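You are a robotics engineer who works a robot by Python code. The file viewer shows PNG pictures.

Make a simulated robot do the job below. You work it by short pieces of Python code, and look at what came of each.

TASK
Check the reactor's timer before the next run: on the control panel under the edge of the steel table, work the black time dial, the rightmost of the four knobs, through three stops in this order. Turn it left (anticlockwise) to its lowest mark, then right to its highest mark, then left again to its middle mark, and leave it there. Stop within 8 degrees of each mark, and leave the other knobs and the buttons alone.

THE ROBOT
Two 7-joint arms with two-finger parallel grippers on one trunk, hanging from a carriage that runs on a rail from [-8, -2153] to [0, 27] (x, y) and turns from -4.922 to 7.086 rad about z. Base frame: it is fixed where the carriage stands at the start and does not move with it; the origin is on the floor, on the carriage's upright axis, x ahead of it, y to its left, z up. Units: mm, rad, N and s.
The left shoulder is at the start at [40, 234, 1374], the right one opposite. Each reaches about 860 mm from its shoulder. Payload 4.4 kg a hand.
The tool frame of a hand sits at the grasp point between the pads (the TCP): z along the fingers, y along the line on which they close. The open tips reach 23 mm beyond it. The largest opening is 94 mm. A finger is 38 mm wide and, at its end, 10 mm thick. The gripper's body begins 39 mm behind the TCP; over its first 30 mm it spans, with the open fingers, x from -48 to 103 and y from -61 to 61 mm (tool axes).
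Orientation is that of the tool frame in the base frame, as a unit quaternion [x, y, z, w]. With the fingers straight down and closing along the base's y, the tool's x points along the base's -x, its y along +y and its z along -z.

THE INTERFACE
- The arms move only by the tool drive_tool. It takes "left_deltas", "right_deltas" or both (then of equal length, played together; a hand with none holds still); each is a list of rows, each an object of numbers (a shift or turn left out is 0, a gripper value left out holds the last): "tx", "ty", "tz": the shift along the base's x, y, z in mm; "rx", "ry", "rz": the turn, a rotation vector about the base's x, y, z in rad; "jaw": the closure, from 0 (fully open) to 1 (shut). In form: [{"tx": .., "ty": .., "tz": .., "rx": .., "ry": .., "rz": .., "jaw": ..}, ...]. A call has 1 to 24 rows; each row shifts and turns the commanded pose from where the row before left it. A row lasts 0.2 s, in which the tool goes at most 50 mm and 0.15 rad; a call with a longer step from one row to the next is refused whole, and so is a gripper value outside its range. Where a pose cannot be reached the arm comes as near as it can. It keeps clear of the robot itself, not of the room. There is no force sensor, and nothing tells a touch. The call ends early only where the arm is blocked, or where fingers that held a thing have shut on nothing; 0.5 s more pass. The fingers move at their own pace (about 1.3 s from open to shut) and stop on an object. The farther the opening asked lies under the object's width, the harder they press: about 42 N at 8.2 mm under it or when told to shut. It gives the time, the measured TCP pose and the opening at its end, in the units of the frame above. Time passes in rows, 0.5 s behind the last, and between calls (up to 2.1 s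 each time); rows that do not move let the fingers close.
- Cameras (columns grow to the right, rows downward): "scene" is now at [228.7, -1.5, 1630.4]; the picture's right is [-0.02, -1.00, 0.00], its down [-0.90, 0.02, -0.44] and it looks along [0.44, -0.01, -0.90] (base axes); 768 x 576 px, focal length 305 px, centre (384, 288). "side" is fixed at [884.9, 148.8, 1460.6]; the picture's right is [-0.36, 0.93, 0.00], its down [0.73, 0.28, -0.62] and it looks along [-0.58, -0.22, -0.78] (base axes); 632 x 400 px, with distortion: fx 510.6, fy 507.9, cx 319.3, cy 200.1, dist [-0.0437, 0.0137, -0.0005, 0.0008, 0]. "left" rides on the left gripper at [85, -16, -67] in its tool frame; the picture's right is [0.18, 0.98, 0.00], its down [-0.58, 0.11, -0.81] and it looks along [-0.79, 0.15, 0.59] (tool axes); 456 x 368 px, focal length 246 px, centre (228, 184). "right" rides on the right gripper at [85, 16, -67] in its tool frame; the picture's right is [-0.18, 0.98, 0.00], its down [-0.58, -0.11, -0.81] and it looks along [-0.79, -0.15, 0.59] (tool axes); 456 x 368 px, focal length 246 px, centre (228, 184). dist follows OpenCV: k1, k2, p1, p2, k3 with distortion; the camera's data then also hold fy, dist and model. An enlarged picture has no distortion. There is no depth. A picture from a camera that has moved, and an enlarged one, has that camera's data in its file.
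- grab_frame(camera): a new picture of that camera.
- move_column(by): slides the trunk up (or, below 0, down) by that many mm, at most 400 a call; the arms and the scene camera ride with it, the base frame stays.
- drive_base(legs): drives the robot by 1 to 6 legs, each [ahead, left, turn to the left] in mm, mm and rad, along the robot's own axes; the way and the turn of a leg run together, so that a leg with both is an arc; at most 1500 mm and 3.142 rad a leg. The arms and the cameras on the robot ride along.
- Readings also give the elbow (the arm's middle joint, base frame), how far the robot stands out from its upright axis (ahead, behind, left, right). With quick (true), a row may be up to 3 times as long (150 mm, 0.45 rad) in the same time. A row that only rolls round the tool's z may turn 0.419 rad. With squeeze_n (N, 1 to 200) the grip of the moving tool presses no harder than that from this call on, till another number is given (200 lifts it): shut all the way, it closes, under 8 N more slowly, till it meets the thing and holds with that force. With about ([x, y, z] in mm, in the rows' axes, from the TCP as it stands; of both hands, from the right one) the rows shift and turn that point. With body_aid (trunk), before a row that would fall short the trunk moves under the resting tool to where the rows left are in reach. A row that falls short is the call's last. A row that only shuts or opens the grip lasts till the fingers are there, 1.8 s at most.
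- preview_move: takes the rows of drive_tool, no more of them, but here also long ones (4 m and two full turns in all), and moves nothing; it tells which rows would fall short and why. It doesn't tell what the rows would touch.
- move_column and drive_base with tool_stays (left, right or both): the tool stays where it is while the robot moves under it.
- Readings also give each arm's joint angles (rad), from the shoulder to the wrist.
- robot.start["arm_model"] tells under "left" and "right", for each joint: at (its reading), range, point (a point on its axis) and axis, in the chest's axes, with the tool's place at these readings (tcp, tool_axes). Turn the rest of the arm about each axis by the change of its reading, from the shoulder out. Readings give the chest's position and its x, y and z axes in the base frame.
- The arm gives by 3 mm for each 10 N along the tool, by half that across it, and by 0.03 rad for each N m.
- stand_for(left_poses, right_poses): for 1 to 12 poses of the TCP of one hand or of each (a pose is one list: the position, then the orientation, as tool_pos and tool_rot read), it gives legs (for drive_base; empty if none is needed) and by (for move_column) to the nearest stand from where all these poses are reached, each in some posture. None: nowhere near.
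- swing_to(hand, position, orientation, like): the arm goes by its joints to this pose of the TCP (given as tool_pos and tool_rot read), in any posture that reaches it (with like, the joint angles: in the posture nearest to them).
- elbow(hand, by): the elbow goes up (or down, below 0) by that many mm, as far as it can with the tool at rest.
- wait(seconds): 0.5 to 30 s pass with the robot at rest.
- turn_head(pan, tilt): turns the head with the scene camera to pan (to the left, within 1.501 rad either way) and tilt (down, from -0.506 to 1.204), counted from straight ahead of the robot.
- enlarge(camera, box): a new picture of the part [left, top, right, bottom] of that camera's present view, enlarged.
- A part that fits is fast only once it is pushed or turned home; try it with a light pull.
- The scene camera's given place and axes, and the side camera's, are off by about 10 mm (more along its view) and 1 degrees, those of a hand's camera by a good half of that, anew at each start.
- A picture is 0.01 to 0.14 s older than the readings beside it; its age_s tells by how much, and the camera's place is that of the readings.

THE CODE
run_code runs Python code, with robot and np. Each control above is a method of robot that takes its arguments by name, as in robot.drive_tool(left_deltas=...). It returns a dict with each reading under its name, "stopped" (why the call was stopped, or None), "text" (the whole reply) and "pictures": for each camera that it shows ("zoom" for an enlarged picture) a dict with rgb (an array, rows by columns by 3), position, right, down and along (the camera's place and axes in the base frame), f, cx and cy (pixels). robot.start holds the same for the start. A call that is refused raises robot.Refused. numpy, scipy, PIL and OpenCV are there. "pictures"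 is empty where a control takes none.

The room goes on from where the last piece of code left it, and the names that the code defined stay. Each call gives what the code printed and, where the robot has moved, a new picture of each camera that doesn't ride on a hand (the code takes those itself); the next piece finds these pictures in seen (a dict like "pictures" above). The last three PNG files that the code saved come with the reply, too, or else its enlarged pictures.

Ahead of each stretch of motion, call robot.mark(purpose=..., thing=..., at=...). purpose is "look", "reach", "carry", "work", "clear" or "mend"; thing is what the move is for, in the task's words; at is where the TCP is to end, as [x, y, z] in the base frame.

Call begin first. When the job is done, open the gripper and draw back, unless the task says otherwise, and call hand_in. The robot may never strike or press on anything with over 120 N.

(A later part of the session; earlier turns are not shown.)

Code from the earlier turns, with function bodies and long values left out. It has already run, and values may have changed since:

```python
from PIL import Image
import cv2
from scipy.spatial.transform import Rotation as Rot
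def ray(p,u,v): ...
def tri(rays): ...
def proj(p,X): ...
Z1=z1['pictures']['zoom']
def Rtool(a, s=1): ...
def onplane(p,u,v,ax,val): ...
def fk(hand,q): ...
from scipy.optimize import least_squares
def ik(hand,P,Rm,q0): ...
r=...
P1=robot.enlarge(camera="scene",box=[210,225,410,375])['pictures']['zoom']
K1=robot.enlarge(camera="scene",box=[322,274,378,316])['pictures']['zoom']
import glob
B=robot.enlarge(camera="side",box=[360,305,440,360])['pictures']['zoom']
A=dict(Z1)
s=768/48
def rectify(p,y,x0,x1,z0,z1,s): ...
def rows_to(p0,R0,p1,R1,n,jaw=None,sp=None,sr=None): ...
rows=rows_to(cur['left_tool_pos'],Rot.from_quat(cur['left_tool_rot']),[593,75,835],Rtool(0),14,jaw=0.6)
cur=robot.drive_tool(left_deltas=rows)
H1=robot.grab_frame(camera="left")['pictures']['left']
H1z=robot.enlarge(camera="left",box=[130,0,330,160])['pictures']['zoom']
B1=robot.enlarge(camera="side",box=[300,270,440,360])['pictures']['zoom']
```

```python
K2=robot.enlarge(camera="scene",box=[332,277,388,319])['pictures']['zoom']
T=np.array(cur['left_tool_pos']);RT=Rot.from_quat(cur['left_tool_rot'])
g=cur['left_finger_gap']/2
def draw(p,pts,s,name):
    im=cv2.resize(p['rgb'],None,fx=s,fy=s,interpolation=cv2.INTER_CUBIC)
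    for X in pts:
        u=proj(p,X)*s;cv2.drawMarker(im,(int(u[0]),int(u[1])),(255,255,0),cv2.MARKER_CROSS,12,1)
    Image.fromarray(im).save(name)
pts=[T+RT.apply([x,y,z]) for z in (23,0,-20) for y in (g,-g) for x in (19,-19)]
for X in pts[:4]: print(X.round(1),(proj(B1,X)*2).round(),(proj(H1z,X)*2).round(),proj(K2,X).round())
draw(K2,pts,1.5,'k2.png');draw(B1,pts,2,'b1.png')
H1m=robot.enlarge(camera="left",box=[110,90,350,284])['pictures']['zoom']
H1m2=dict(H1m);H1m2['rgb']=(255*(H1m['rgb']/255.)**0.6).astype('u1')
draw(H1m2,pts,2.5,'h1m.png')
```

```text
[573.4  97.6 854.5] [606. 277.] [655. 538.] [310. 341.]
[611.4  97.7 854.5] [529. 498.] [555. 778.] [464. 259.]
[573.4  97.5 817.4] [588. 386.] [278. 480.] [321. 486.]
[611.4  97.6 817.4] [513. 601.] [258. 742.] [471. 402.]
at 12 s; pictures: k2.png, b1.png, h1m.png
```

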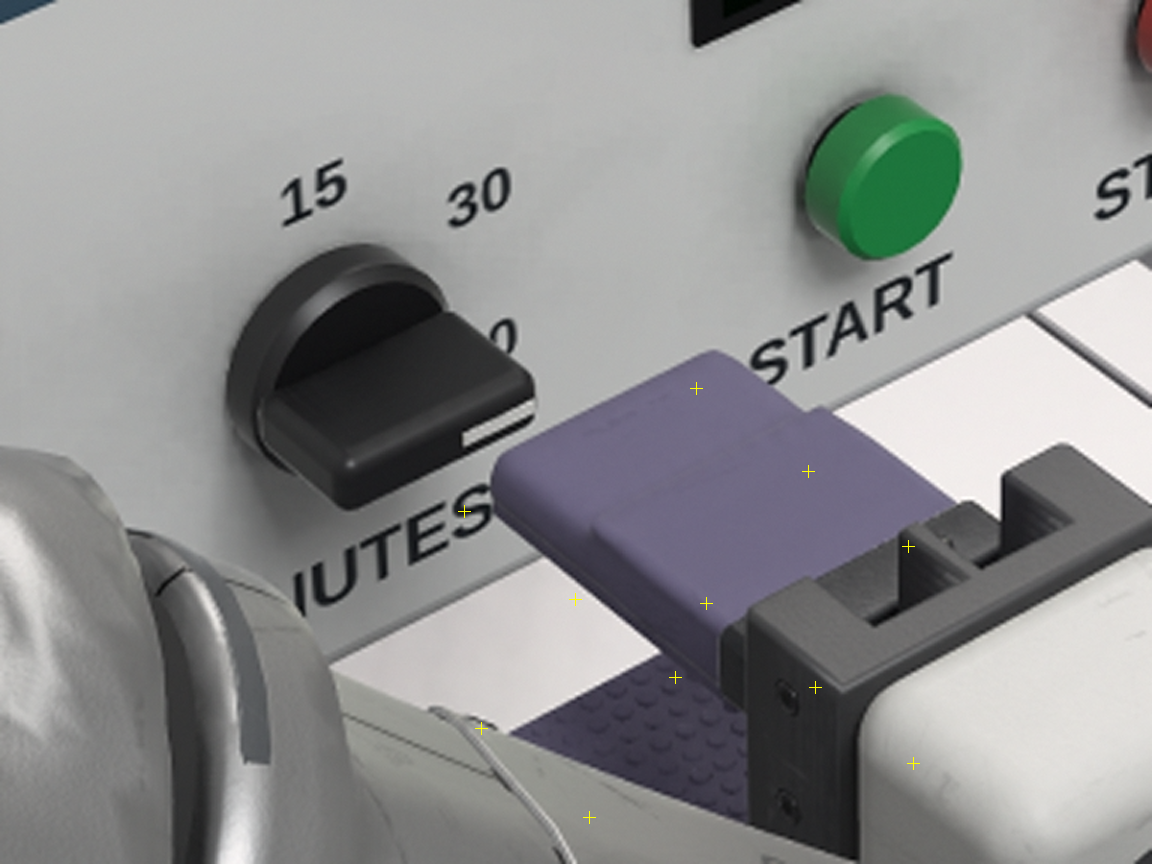

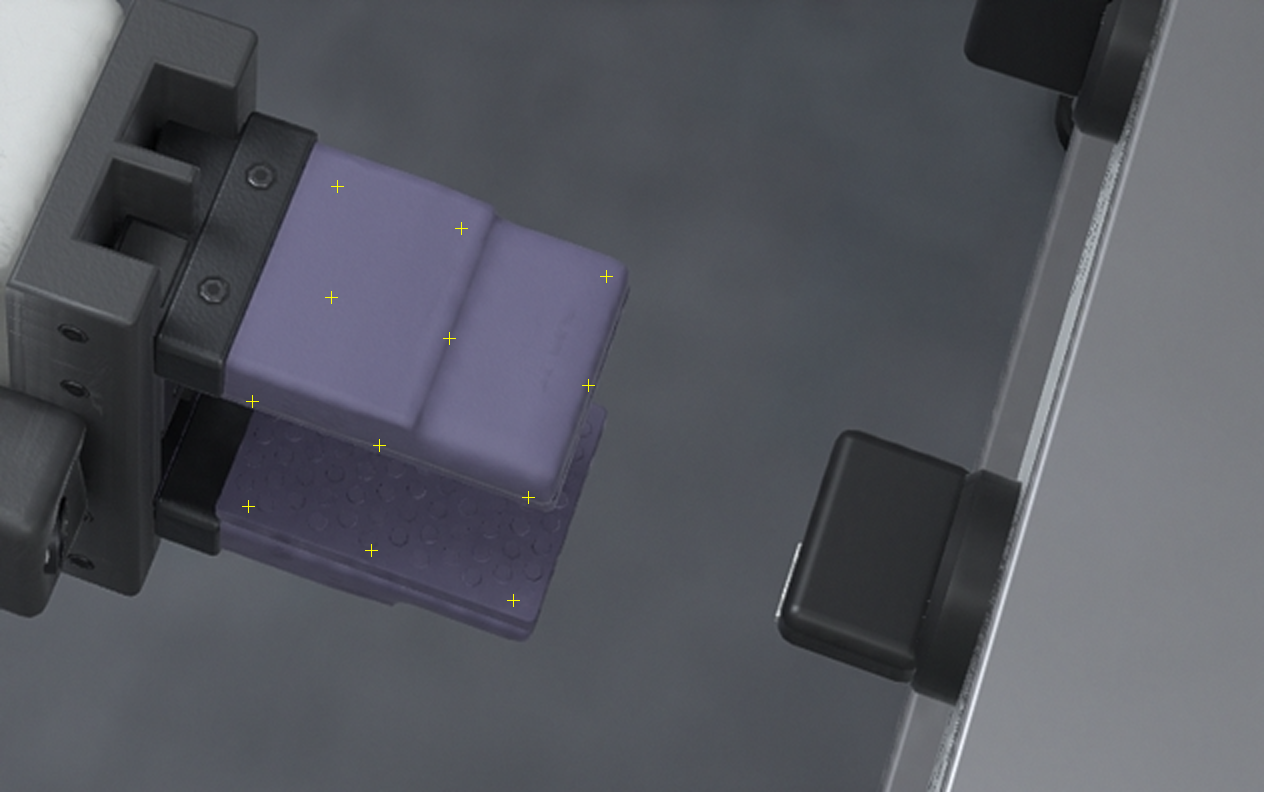

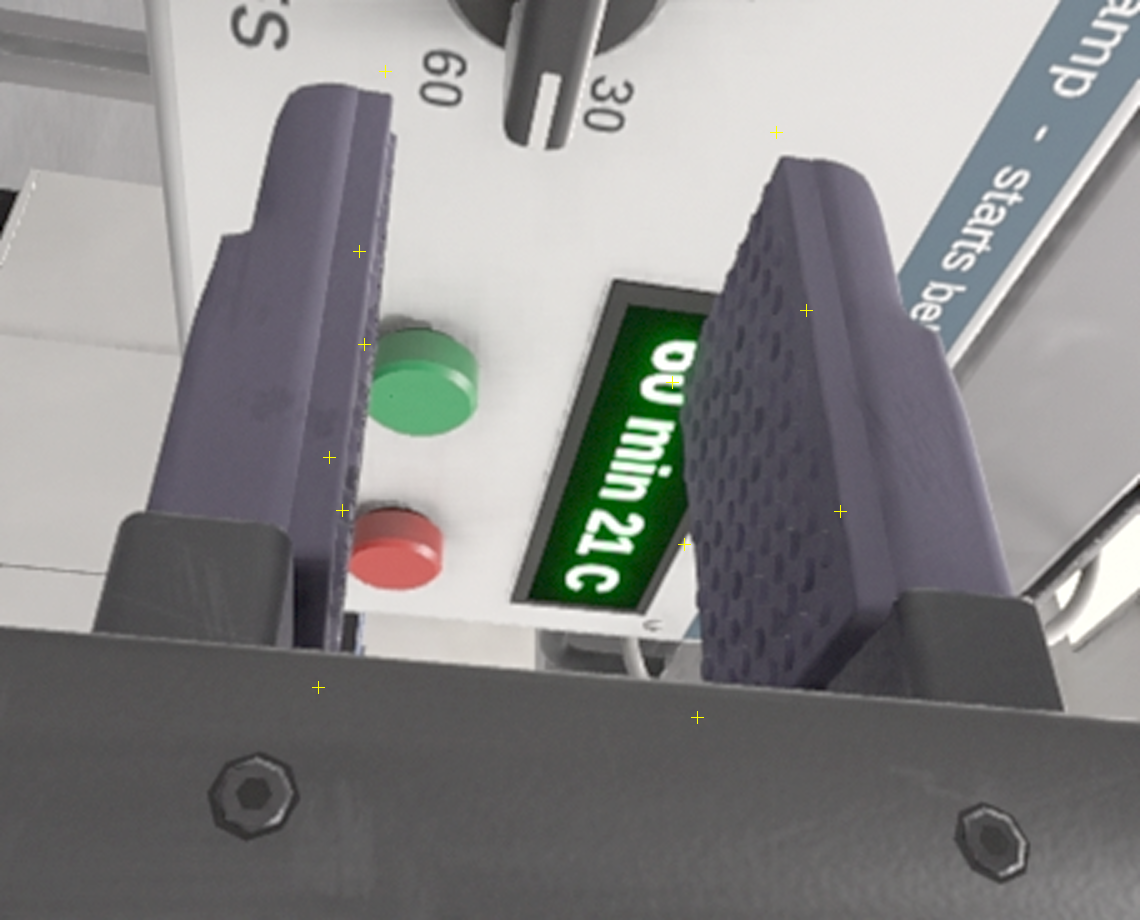

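```python
def corr(p,c):
    M=np.array([p['right'],p['down'],p['along']]).T
    M2=M@Rot.from_rotvec(c[3:]).as_matrix()
    q=dict(p);q['position']=p['position']+M@c[:3];q['right'],q['down'],q['along']=M2.T
    return q
known={'Un':pts[0],'Uf':pts[1],'Ln':pts[2],'Lf':pts[3]}
obs=[('side',B1,2,{'Un':(631,288),'Uf':(556,513),'Ln':(610,403),'Lf':(535,622),'pi':(800,545),'po':(778,617)}),
('hand',H1m,2.5,{'Un':(781,151),'Ln':(392,90),'Uf':(680,408)}),
('hand',H1z,2,{'pi':(437,482),'po':(424,554),'15':(622,376),'30':(493,511),'60':(334,486)}),
('scene',K2,1.5,{'Un':(492,508),'pi':(463,440),'po':(534,408),'15':(314,193),'30':(480,198),'gr':(900,199),'dc':(696,47)}),
('hand',H1m,2.5,{'gr':(422,400),'dc':(613,280)}),
('scene',A,1,{'pi':(410,334),'po':(413,268),'15':(227,286),'30':(253,183)})]
names=['pi','po','15','30','60','gr','dc']
X0=np.array([[596,130,835],[609,130,835],[593,158,863],[620,158,849],[620,158,821],[690,148,825],[660,157,860]],float)
ci={'side':0,'hand':1,'scene':2}
def res(x):
    cs=x[:18].reshape(3,6);P=dict(zip(names,x[18:].reshape(-1,3)));P.update(known);o=[]
    for c,p,s,d in obs:
        q=corr(p,cs[ci[c]])
        for n,uv in d.items():
            dist=np.linalg.norm(P[n]-q['position'])
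            sig=1.5 if p is A else (0.7 if n in known else 0.4)
            o+=list((proj(q,P[n])-np.array(uv)/s)*dist/p['f']/sig)
    for i,k in enumerate([1,.55,1]): o+=list(cs[i,:3]/(7*k))+list(cs[i,3:]/(0.012*k))
    o+=[(P['15'][1]-P['30'][1])/.3,(P['60'][1]-P['30'][1])/.3,(P['pi'][1]-P['po'][1])/.2]
    return np.array(o)
s_=least_squares(res,np.r_[np.zeros(18),X0.ravel()],x_scale=np.r_[np.tile([1,1,1,.002,.002,.002],3),np.ones(21)])
CS=s_.x[:18].reshape(3,6);print(CS.round(3),s_.cost)
cov=np.linalg.inv(s_.jac.T@s_.jac);sd=np.sqrt(np.diag(cov))[18:].reshape(-1,3)
PP=dict(zip(names,s_.x[18:].reshape(-1,3)))
for n,e in zip(names,sd): print(n,PP[n].round(1),e.round(1))
Hc=corr(H1z,CS[1]);Bc=corr(B1,CS[0])
for uv in [(968,472),(915,672),(845,430),(785,630)]: print(onplane(Bc,uv[0]/2,uv[1]/2,2,PP['pi'][2]+4).round(1))
ims=[]
for y in (PP['15'][1],PP['pi'][1]+1):
    im=rectify(Hc,y,550,640,790,880,7);im=(255*(im/255.)**0.6).astype('u1')
    for k in range(0,90,10):
        cv2.line(im,(k*7,0),(k*7,630),(0,160,255),1);cv2.line(im,(0,k*7),(630,k*7),(0,160,255),1)
    ims.append(im)
Image.fromarray(np.hstack(ims)).save('r.png')
```

```text
[[-2.737e+00  1.506e+00  4.446e+00  4.000e-03 -1.000e-03 -3.000e-03]
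 [-2.100e-01 -2.072e+00 -2.460e-01 -2.000e-03 -6.000e-03 -4.000e-03]
 [-1.473e+00  1.918e+00  5.201e+00  5.000e-03 -4.000e-03 -2.600e-02]] 11.451285122825245
pi [593.7 132.1 834.7] [0.4 0.4 0.5]
po [605.5 132.1 834.7] [0.5 0.4 0.5]
15 [590.8 160.2 861.1] [0.6 0.8 0.6]
30 [617.5 160.2 847.7] [0.7 0.8 0.6]
60 [617.6 160.2 821.8] [0.9 0.8 0.7]
gr [681.3 147.3 825.1] [1.3 1.2 0.8]
dc [654.8 159.7 856.7] [1.  1.  0.7]
[575.4 152.4 838.7]
[608.4 153.1 838.7]
[575.5 133.3 838.7]
[609.1 133.7 838.7]
at 12 s; pictures: r.png
```

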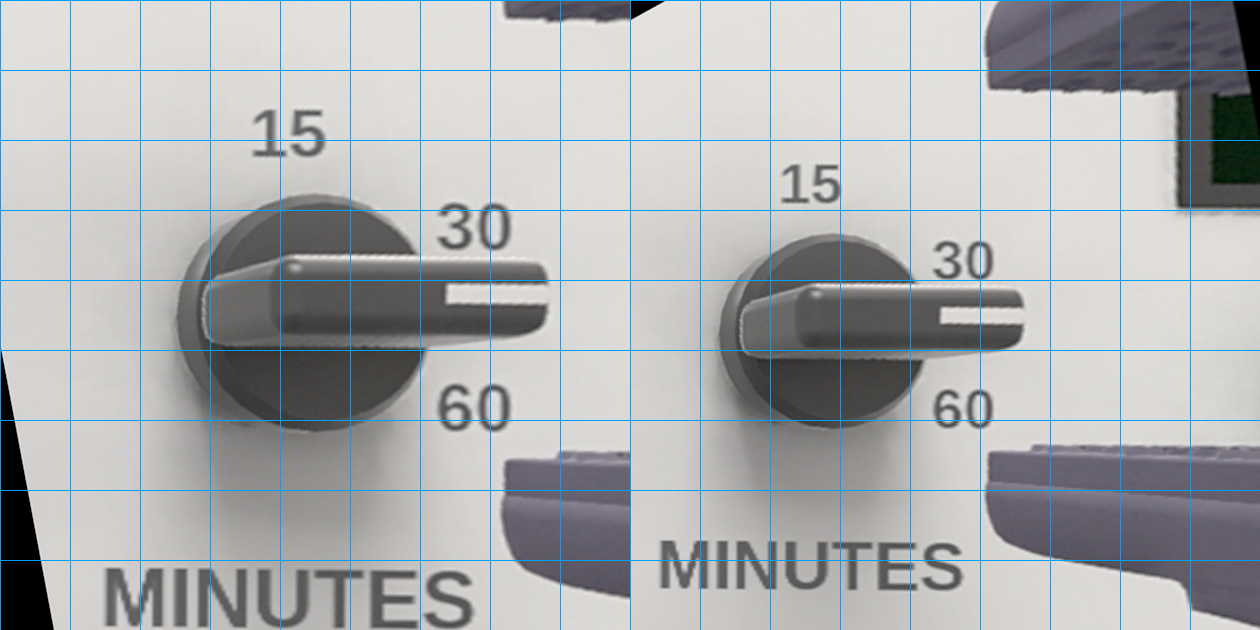

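```python
robot.mark(purpose="reach",thing="black time dial",at=[591.1,125.5,834.7])
cur=robot.drive_tool(left_deltas=[{'tx':-.8,'ty':20,'tz':-.7},{'tx':-.6,'ty':20,'tz':-.6},{'ty':10.9},{'jaw':1}],squeeze_n=20);print(cur['text'])
def ang(c):
    x=Rot.from_quat(c['left_tool_rot']).apply([-1,0,0]);return np.degrees(np.arctan2(x[0],x[2]))
def look(tag):
    H=robot.grab_frame(camera="left")['pictures']['left']
    Hz=robot.enlarge(camera="left",box=[150,70,310,200])['pictures']['zoom']
    Bz=robot.enlarge(camera="side",box=[340,295,440,360])['pictures']['zoom']
    Kz=robot.enlarge(camera="scene",box=[320,250,412,319])['pictures']['zoom']
    a=np.hstack([H['rgb'],cv2.resize((255*(Hz['rgb']/255.)**0.7).astype('u1'),(456,368))])
    Image.fromarray(cv2.resize(a,None,fx=1.5,fy=1.5,interpolation=cv2.INTER_CUBIC)).save(tag+'h.png')
    Image.fromarray(Bz['rgb']).save(tag+'b.png');Image.fromarray(Kz['rgb']).save(tag+'k.png')
    return H,Hz,Bz,Kz
print(ang(cur));G=look('g')
```

```text
t: 15.3
left_tool_pos: [589.6, 125.4, 835.4]
left_tool_rot: [-0.003, 0.707, 0.708, -0.001]
left_finger_gap: 9.8
left_joint angles: [1.431, 0.771, -2.15, 1.028, 0.41, -1.731, 0.639]
left_elbow: [318.8, -13.6, 1020.6]
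right_tool_pos: [546.9, -681.8, 734.8]
right_tool_rot: [0.0, 1.0, 0.0, 0.0]
right_finger_gap: 94.1
right_joint angles: [0.702, 0.419, -0.691, 1.567, 0.749, -1.871, 0.654]
right_elbow: [282.9, -861.5, 821.2]
left joints allow a turn about the tool's z of: [3.665, -2.618]
trunk travel left (down, up): [-211.0, 559.0]
robot x, y, heading: [-4.3, -488.5, -0.006]
stands out: [646.0, 94.0, 640.0, 450.0]
chest position: [-2.1, -490.4, 1073.6]
chest axes: [[1.0, -0.0015, 0.0002], [0.0015, 1.0, 0.0002], [-0.0002, -0.0002, 1.0]]
head pan, tilt: [0.85, 0.651]
89.83780309779486
at 15 s; pictures: scene, side, gh.png, gb.png, gk.png
```

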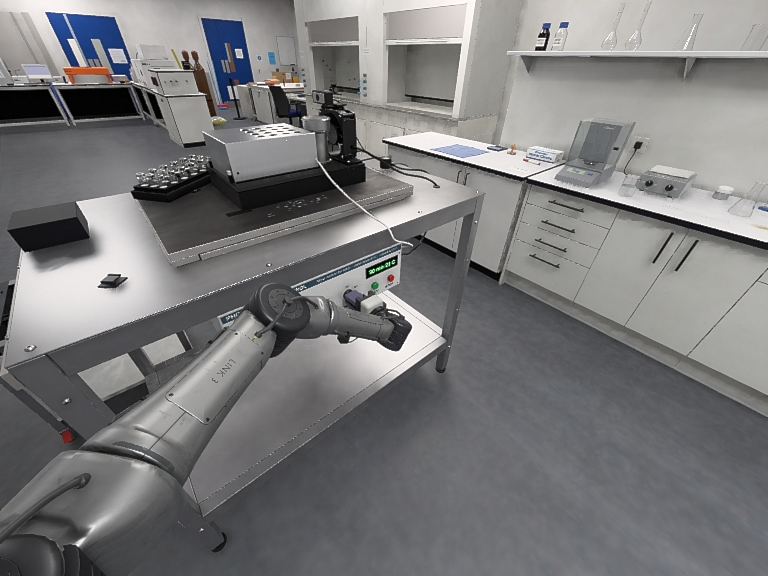

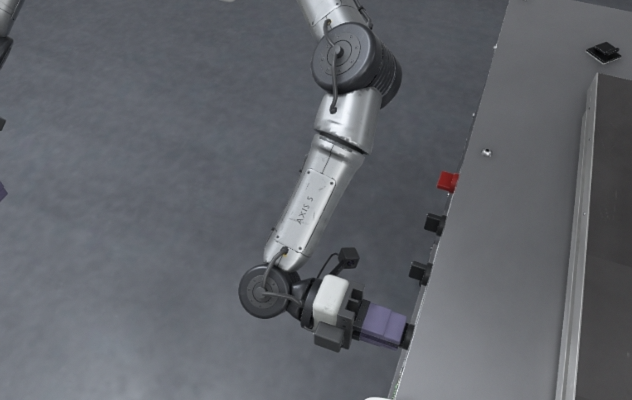

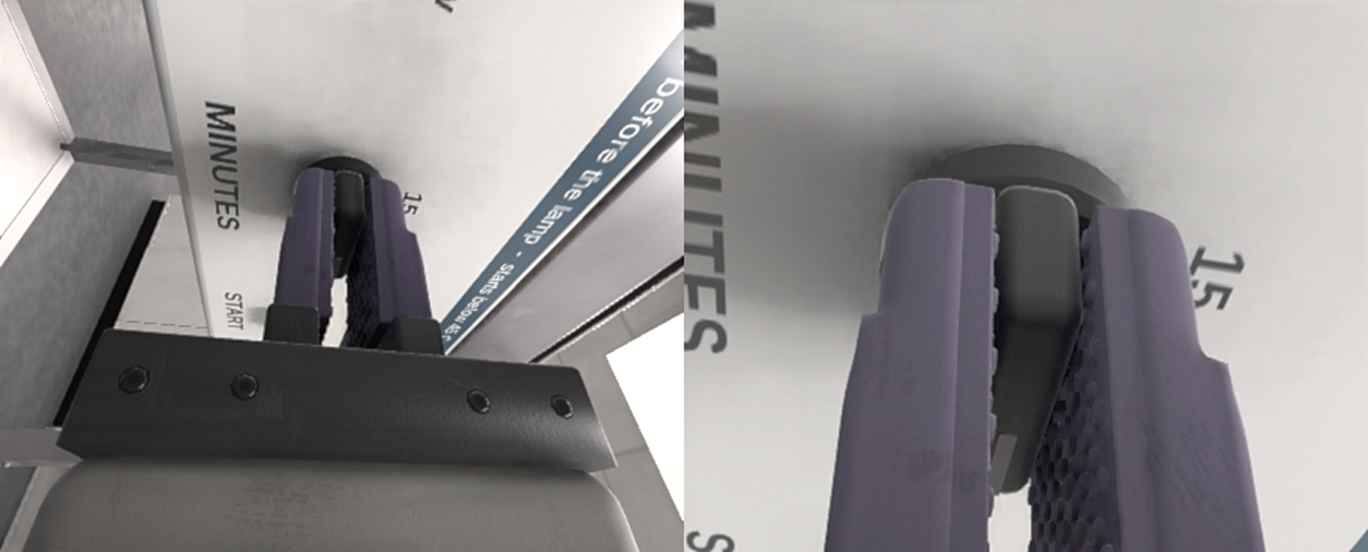

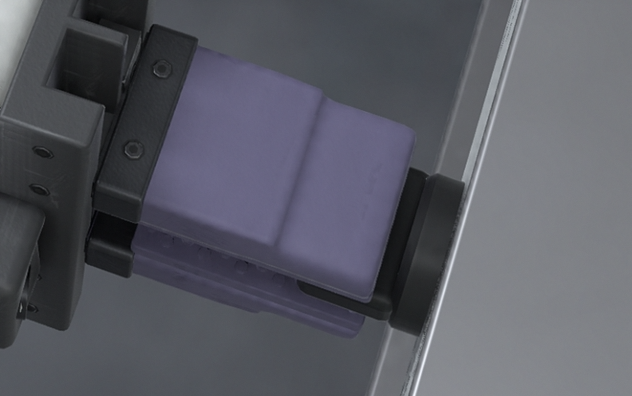

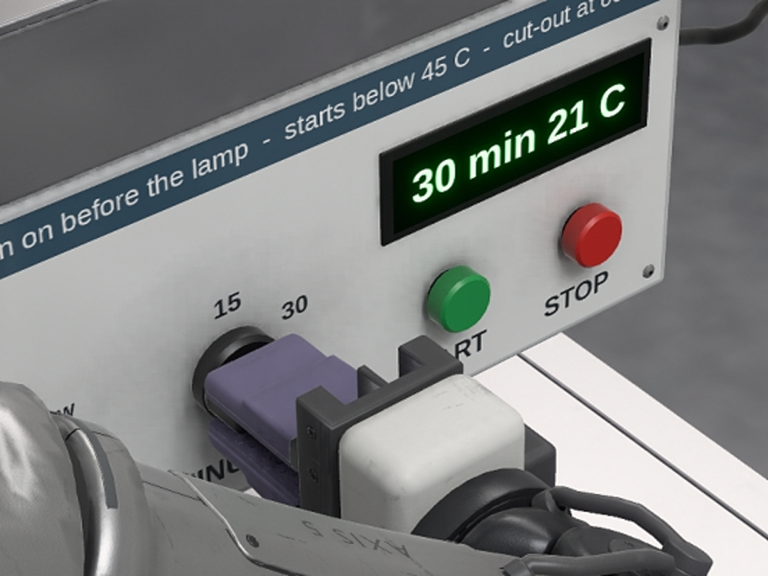

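```python
def turn(deg,n,d=(0,0,0)):
    w=np.ones(n);w[0]=.5;w[-1]=.4;w/=w.sum()
    return [{'ry':float(np.radians(deg)*k),'tx':float(d[0]*k),'ty':float(d[1]*k),'tz':float(d[2]*k)} for k in w]
robot.mark(purpose="work",thing="black time dial: left to its lowest mark",at=[591,125.5,835])
cur=robot.drive_tool(left_deltas=turn(0.5-ang(cur),12,(1.0,0,-0.4)));print(cur['text'])
print(ang(cur));G1=look('g')
```

```text
t: 18.1
left_tool_pos: [590.1, 125.9, 834.5]
left_tool_rot: [-0.499, 0.503, 0.501, 0.497]
left_finger_gap: 9.8
left_joint angles: [1.3, 0.815, -1.854, 1.03, 0.201, -1.759, 2.079]
left_elbow: [303.0, -5.1, 988.7]
right_tool_pos: [546.2, -681.8, 734.9]
right_tool_rot: [0.0, 1.0, 0.0, 0.0]
right_finger_gap: 94.1
right_joint angles: [0.702, 0.419, -0.691, 1.569, 0.75, -1.874, 0.654]
right_elbow: [282.9, -861.5, 821.2]
left joints allow a turn about the tool's z of: [5.236, -1.047]
trunk travel left (down, up): [-211.0, 559.0]
robot x, y, heading: [-4.3, -488.5, -0.006]
stands out: [644.0, 94.0, 640.0, 451.0]
chest position: [-2.2, -491.0, 1072.9]
chest axes: [[1.0, -0.0017, -0.0002], [0.0017, 1.0, 0.0002], [0.0002, -0.0002, 1.0]]
head pan, tilt: [0.85, 0.651]
0.45836562492180344
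at 18 s; pictures: scene, side, gh.png, gb.png, gk.png
```

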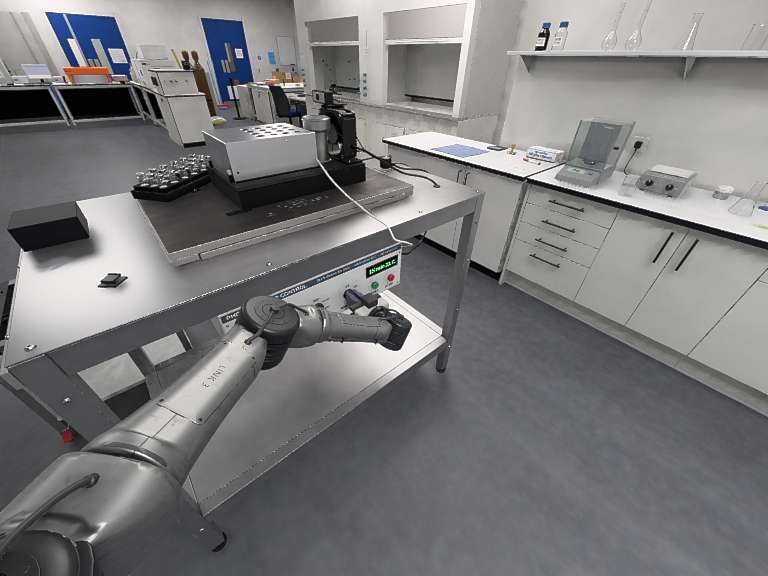

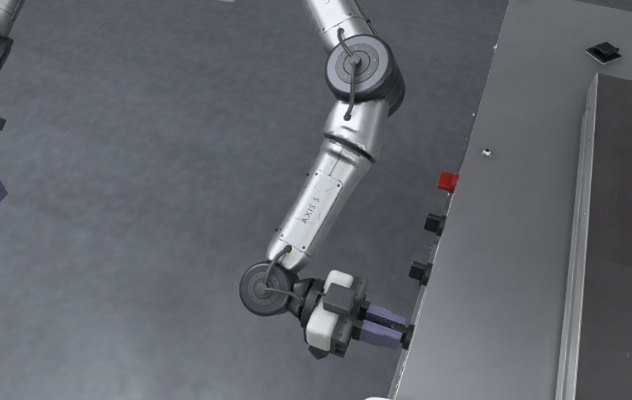

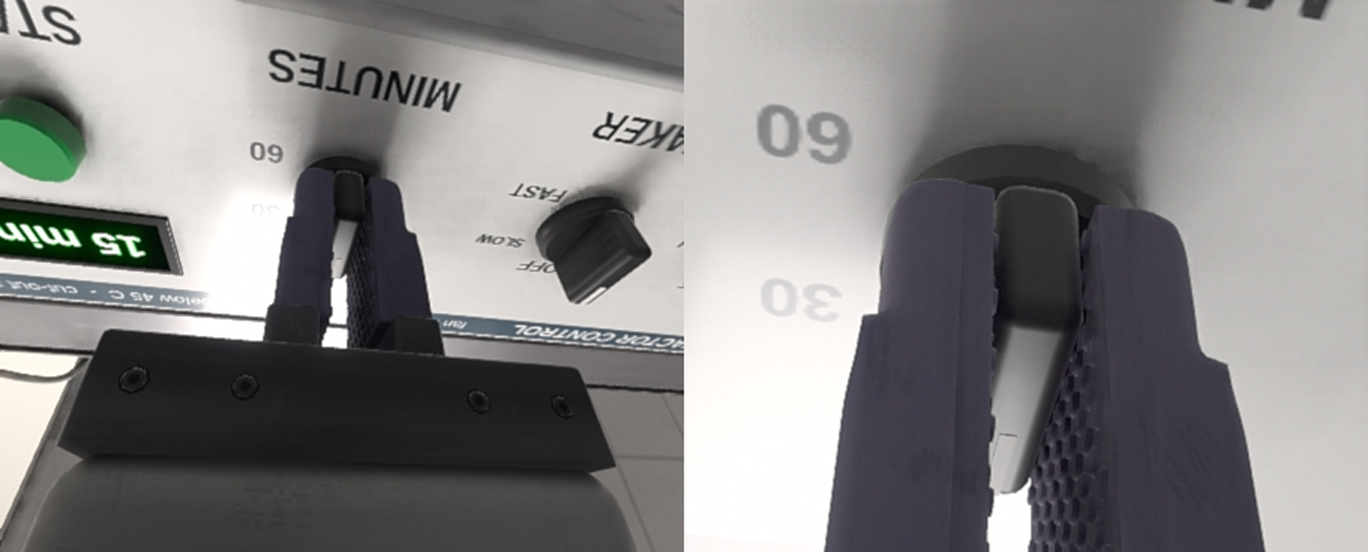

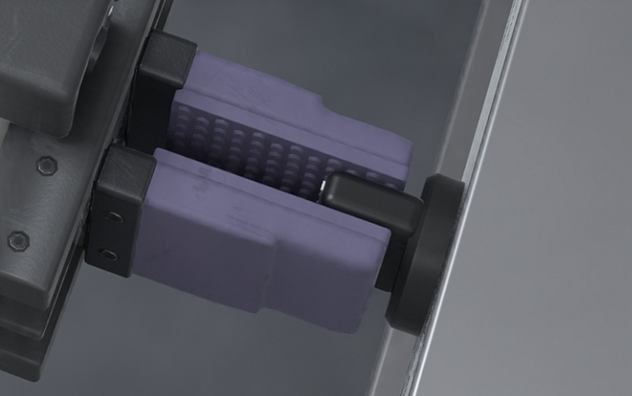

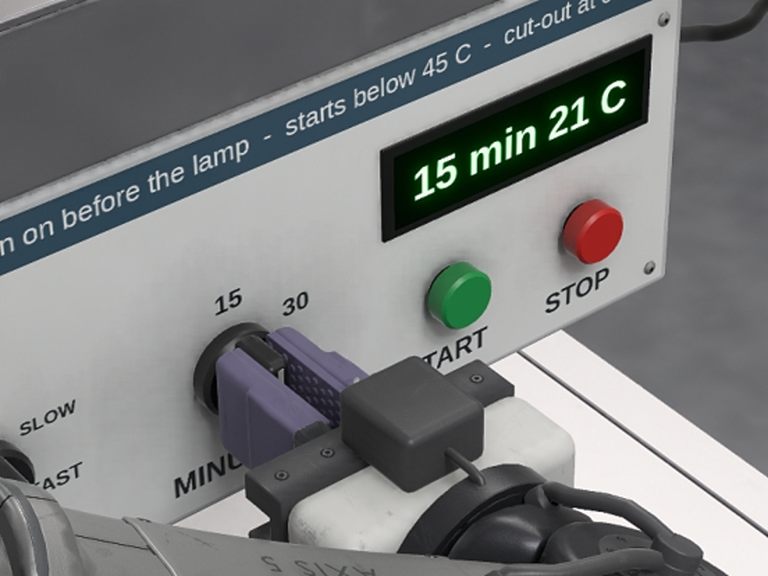

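```python
robot.mark(purpose="work",thing="black time dial: right to its highest mark",at=[591,125.5,835])
cur=robot.drive_tool(left_deltas=turn(119-ang(cur),16));print(cur['text'])
print(ang(cur));G2=look('g')
```

```text
t: 21.5
left_tool_pos: [590.0, 125.7, 835.3]
left_tool_rot: [0.175, 0.685, 0.685, -0.176]
left_finger_gap: 9.8
left_joint angles: [1.463, 0.756, -2.222, 1.028, 0.461, -1.716, 0.157]
left_elbow: [326.5, -15.9, 1023.8]
right_tool_pos: [546.1, -681.4, 734.5]
right_tool_rot: [0.0, 1.0, 0.0, 0.0]
right_finger_gap: 94.1
right_joint angles: [0.702, 0.419, -0.691, 1.567, 0.749, -1.873, 0.654]
right_elbow: [282.9, -861.5, 821.2]
left joints allow a turn about the tool's z of: [3.142, -3.142]
trunk travel left (down, up): [-211.0, 559.0]
robot x, y, heading: [-4.3, -488.5, -0.006]
stands out: [646.0, 94.0, 640.0, 450.0]
chest position: [-2.8, -489.7, 1073.1]
chest axes: [[1.0, -0.0014, -0.0005], [0.0014, 1.0, 0.0003], [0.0005, -0.0003, 1.0]]
head pan, tilt: [0.85, 0.651]
118.74066549387557
at 22 s; pictures: scene, side, gh.png, gb.png, gk.png
```

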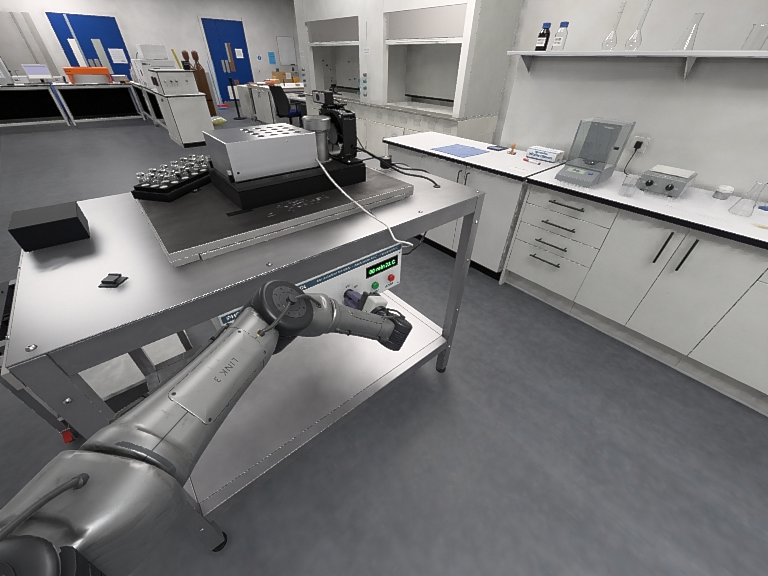

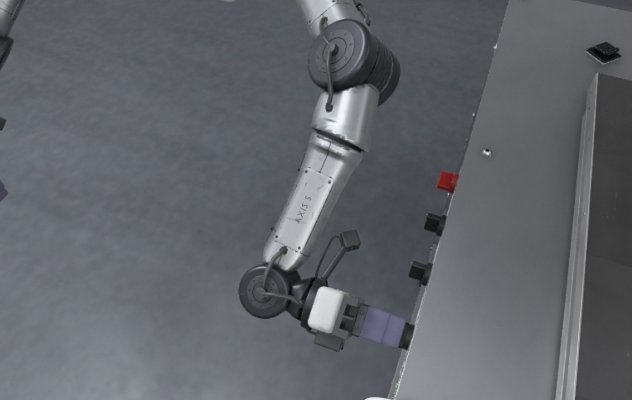

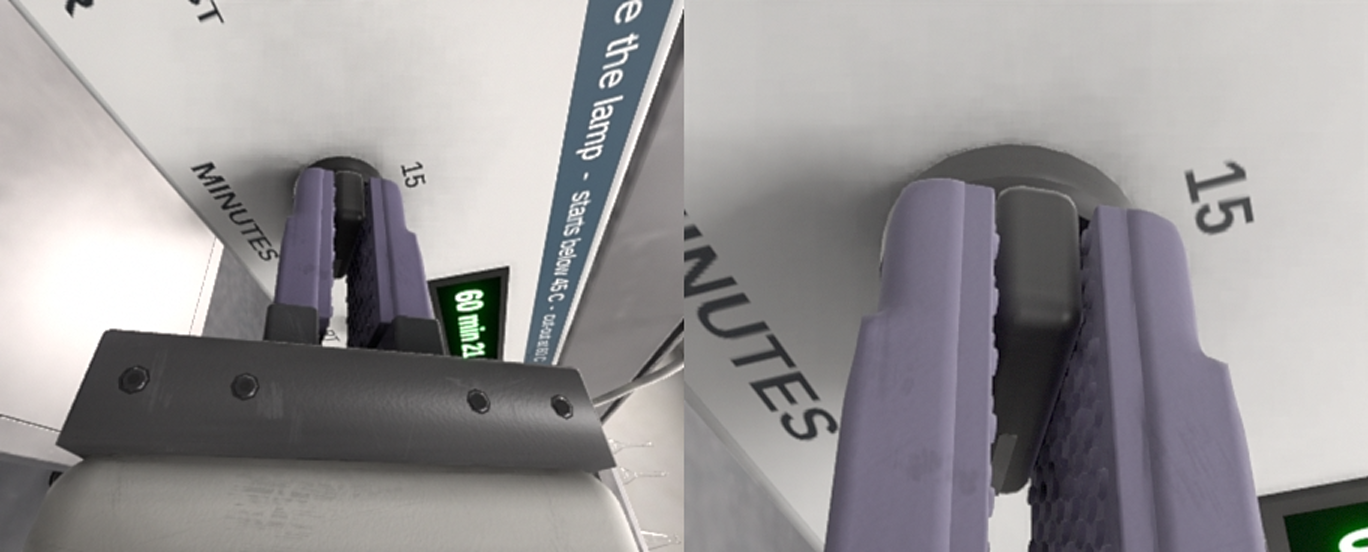

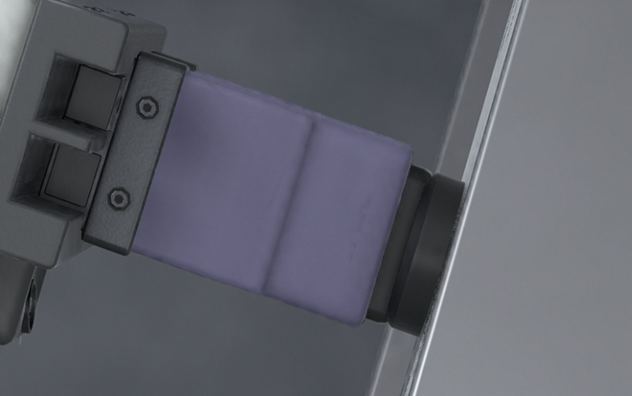

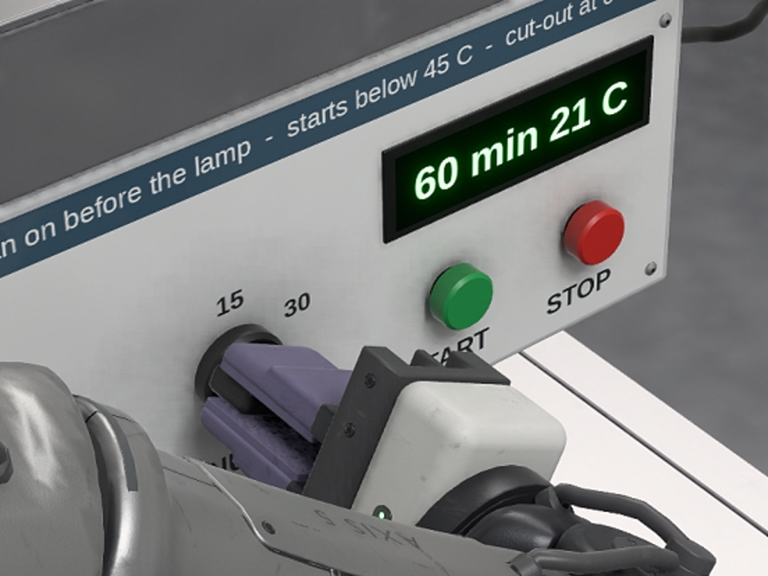

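```python
robot.mark(purpose="work",thing="black time dial: left to its middle mark",at=[591,125.5,835])
cur=robot.drive_tool(left_deltas=turn(60.7-ang(cur),8));print(cur['text'])
print(ang(cur));G3=look('g')
```

```text
t: 23.4
left_tool_pos: [590.3, 125.9, 835.1]
left_tool_rot: [-0.177, 0.685, 0.685, 0.175]
left_finger_gap: 9.8
left_joint angles: [1.367, 0.796, -1.998, 1.026, 0.302, -1.749, 1.077]
left_elbow: [312.3, -8.8, 1005.9]
right_tool_pos: [546.1, -681.7, 734.5]
right_tool_rot: [0.0, 1.0, 0.0, 0.0]
right_finger_gap: 94.1
right_joint angles: [0.702, 0.419, -0.691, 1.569, 0.749, -1.873, 0.654]
right_elbow: [282.9, -861.5, 821.2]
left joints allow a turn about the tool's z of: [4.189, -2.094]
trunk travel left (down, up): [-211.0, 559.0]
robot x, y, heading: [-4.3, -488.5, -0.006]
stands out: [645.0, 94.0, 640.0, 451.0]
chest position: [-2.7, -489.8, 1072.8]
chest axes: [[1.0, -0.0016, -0.0004], [0.0016, 1.0, 0.0002], [0.0004, -0.0002, 1.0]]
head pan, tilt: [0.85, 0.651]
61.1808155945696
at 23 s; pictures: scene, side, gh.png, gb.png, gk.png
```

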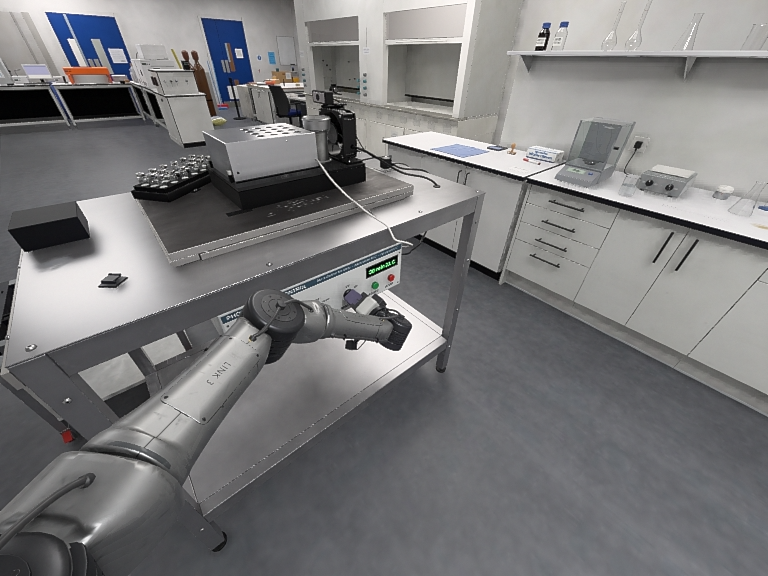

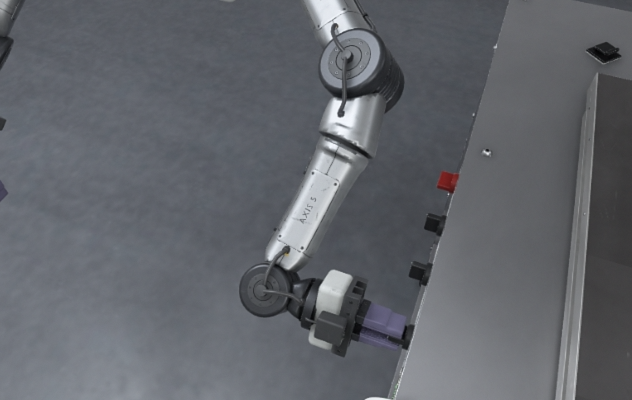

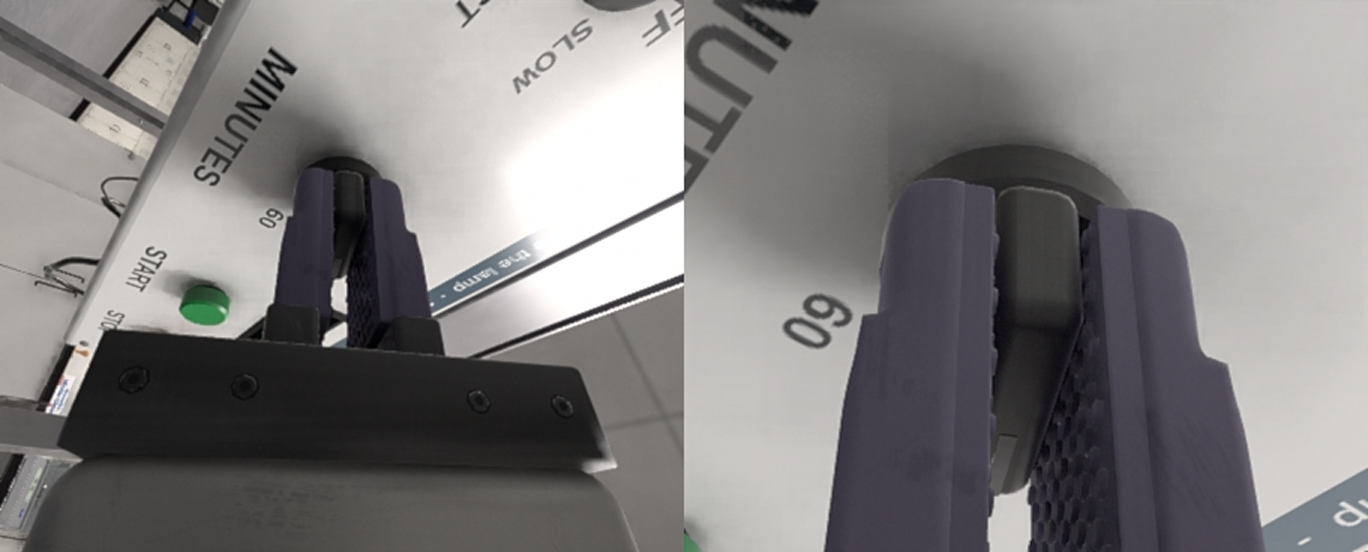

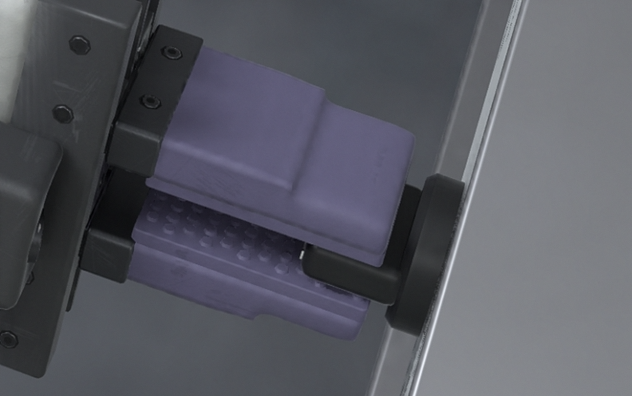

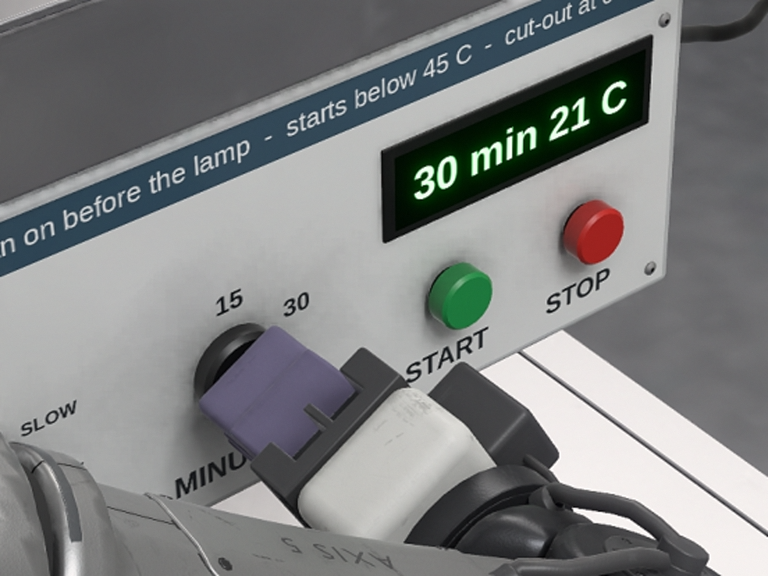

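```python
rows=[{'jaw':0.6},{'ty':-20},{'ty':-35,'jaw':0},{'ty':-35},{'ty':-15}]
pv=robot.preview_move(left_deltas=rows)['text'];print(pv)
if 'every row' in pv:
    robot.mark(purpose="clear",thing="black time dial",at=[590,21,835])
    cur=robot.drive_tool(left_deltas=rows);print(cur['text'])
    Hf=robot.enlarge(camera="left",box=[150,0,300,120])['pictures']['zoom']
    im=rectify(corr(Hf,CS[1]),132.1,550,640,790,880,7)
    c=np.array([(591-550)*7,(880-834.7)*7])
    for d_ in (52,60,68):
        u=np.array([np.sin(np.radians(d_)),-np.cos(np.radians(d_))])
        cv2.line(im,tuple((c+u*125).astype(int).tolist()),tuple((c+u*260).astype(int).tolist()),(255,0,0),1)
    Image.fromarray(im).save('f1.png')
    Image.fromarray(robot.enlarge(camera="scene",box=[290,240,410,330])['pictures']['zoom']['rgb']).save('f2.png')
    Image.fromarray(robot.enlarge(camera="side",box=[340,150,520,400])['pictures']['zoom']['rgb']).save('f3.png')
```

```text
every row is in reach
t: 25.5
left_tool_pos: [588.8, 20.5, 833.3]
left_tool_rot: [-0.175, 0.686, 0.684, 0.175]
left_finger_gap: 93.4
left_joint angles: [1.379, 0.717, -1.979, 1.213, 0.339, -1.998, 1.115]
left_elbow: [332.2, -32.7, 1003.4]
right_tool_pos: [546.6, -681.7, 734.8]
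right_tool_rot: [0.0, 1.0, 0.0, 0.0]
right_finger_gap: 94.1
right_joint angles: [0.703, 0.419, -0.691, 1.569, 0.75, -1.876, 0.656]
right_elbow: [282.9, -862.1, 820.3]
left joints allow a turn about the tool's z of: [4.363, -1.92]
trunk travel left (down, up): [-211.0, 559.0]
robot x, y, heading: [-4.3, -488.5, -0.006]
stands out: [646.0, 94.0, 537.0, 451.0]
chest position: [-2.7, -490.2, 1074.2]
chest axes: [[1.0, -0.0015, -0.0001], [0.0015, 1.0, 0.0001], [0.0001, -0.0001, 1.0]]
head pan, tilt: [0.85, 0.651]
at 26 s; pictures: scene, side, f1.png, f2.png, f3.png
```

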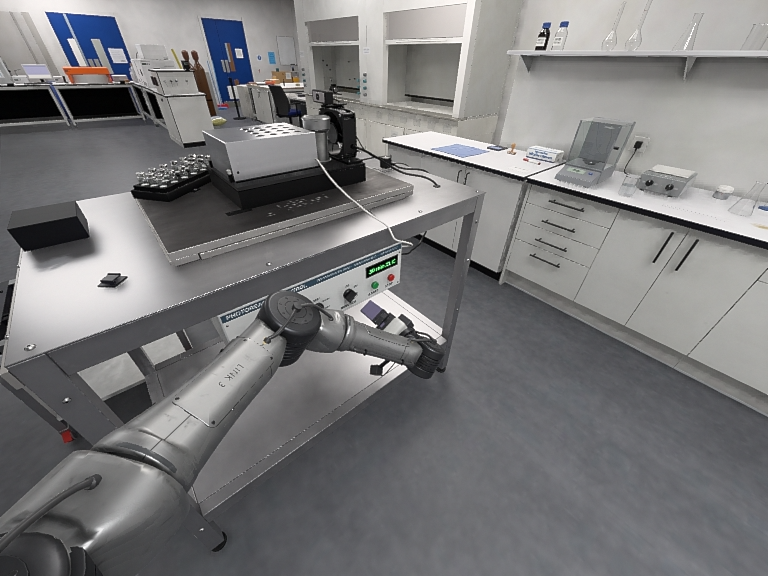

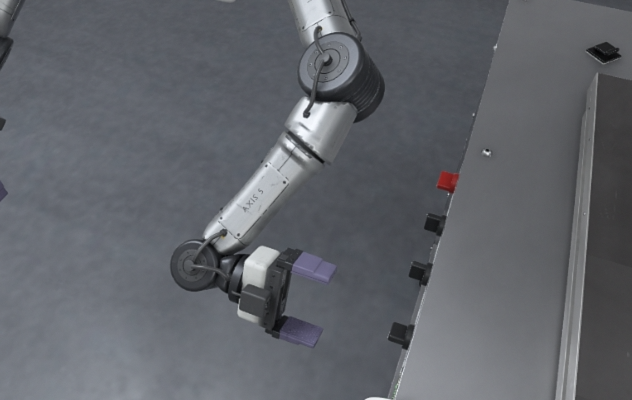

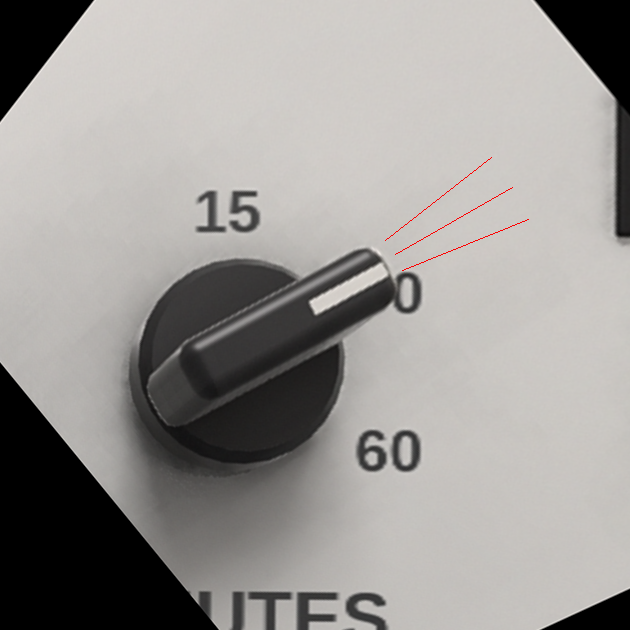

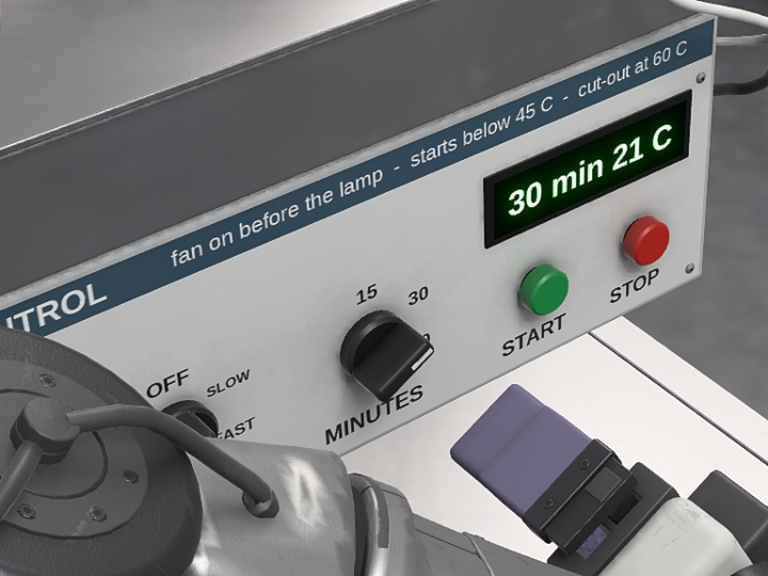

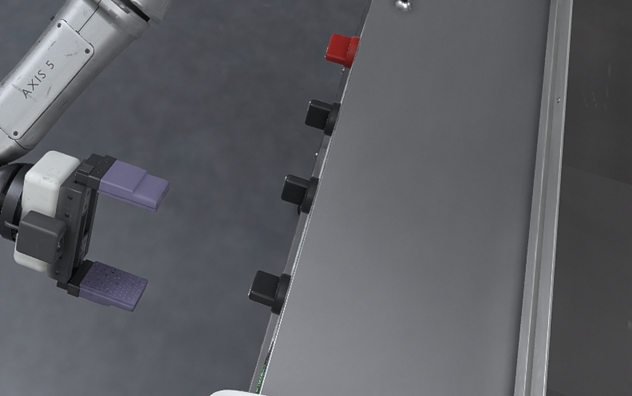

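Request:
hand_in()

```text
Handed in.
```

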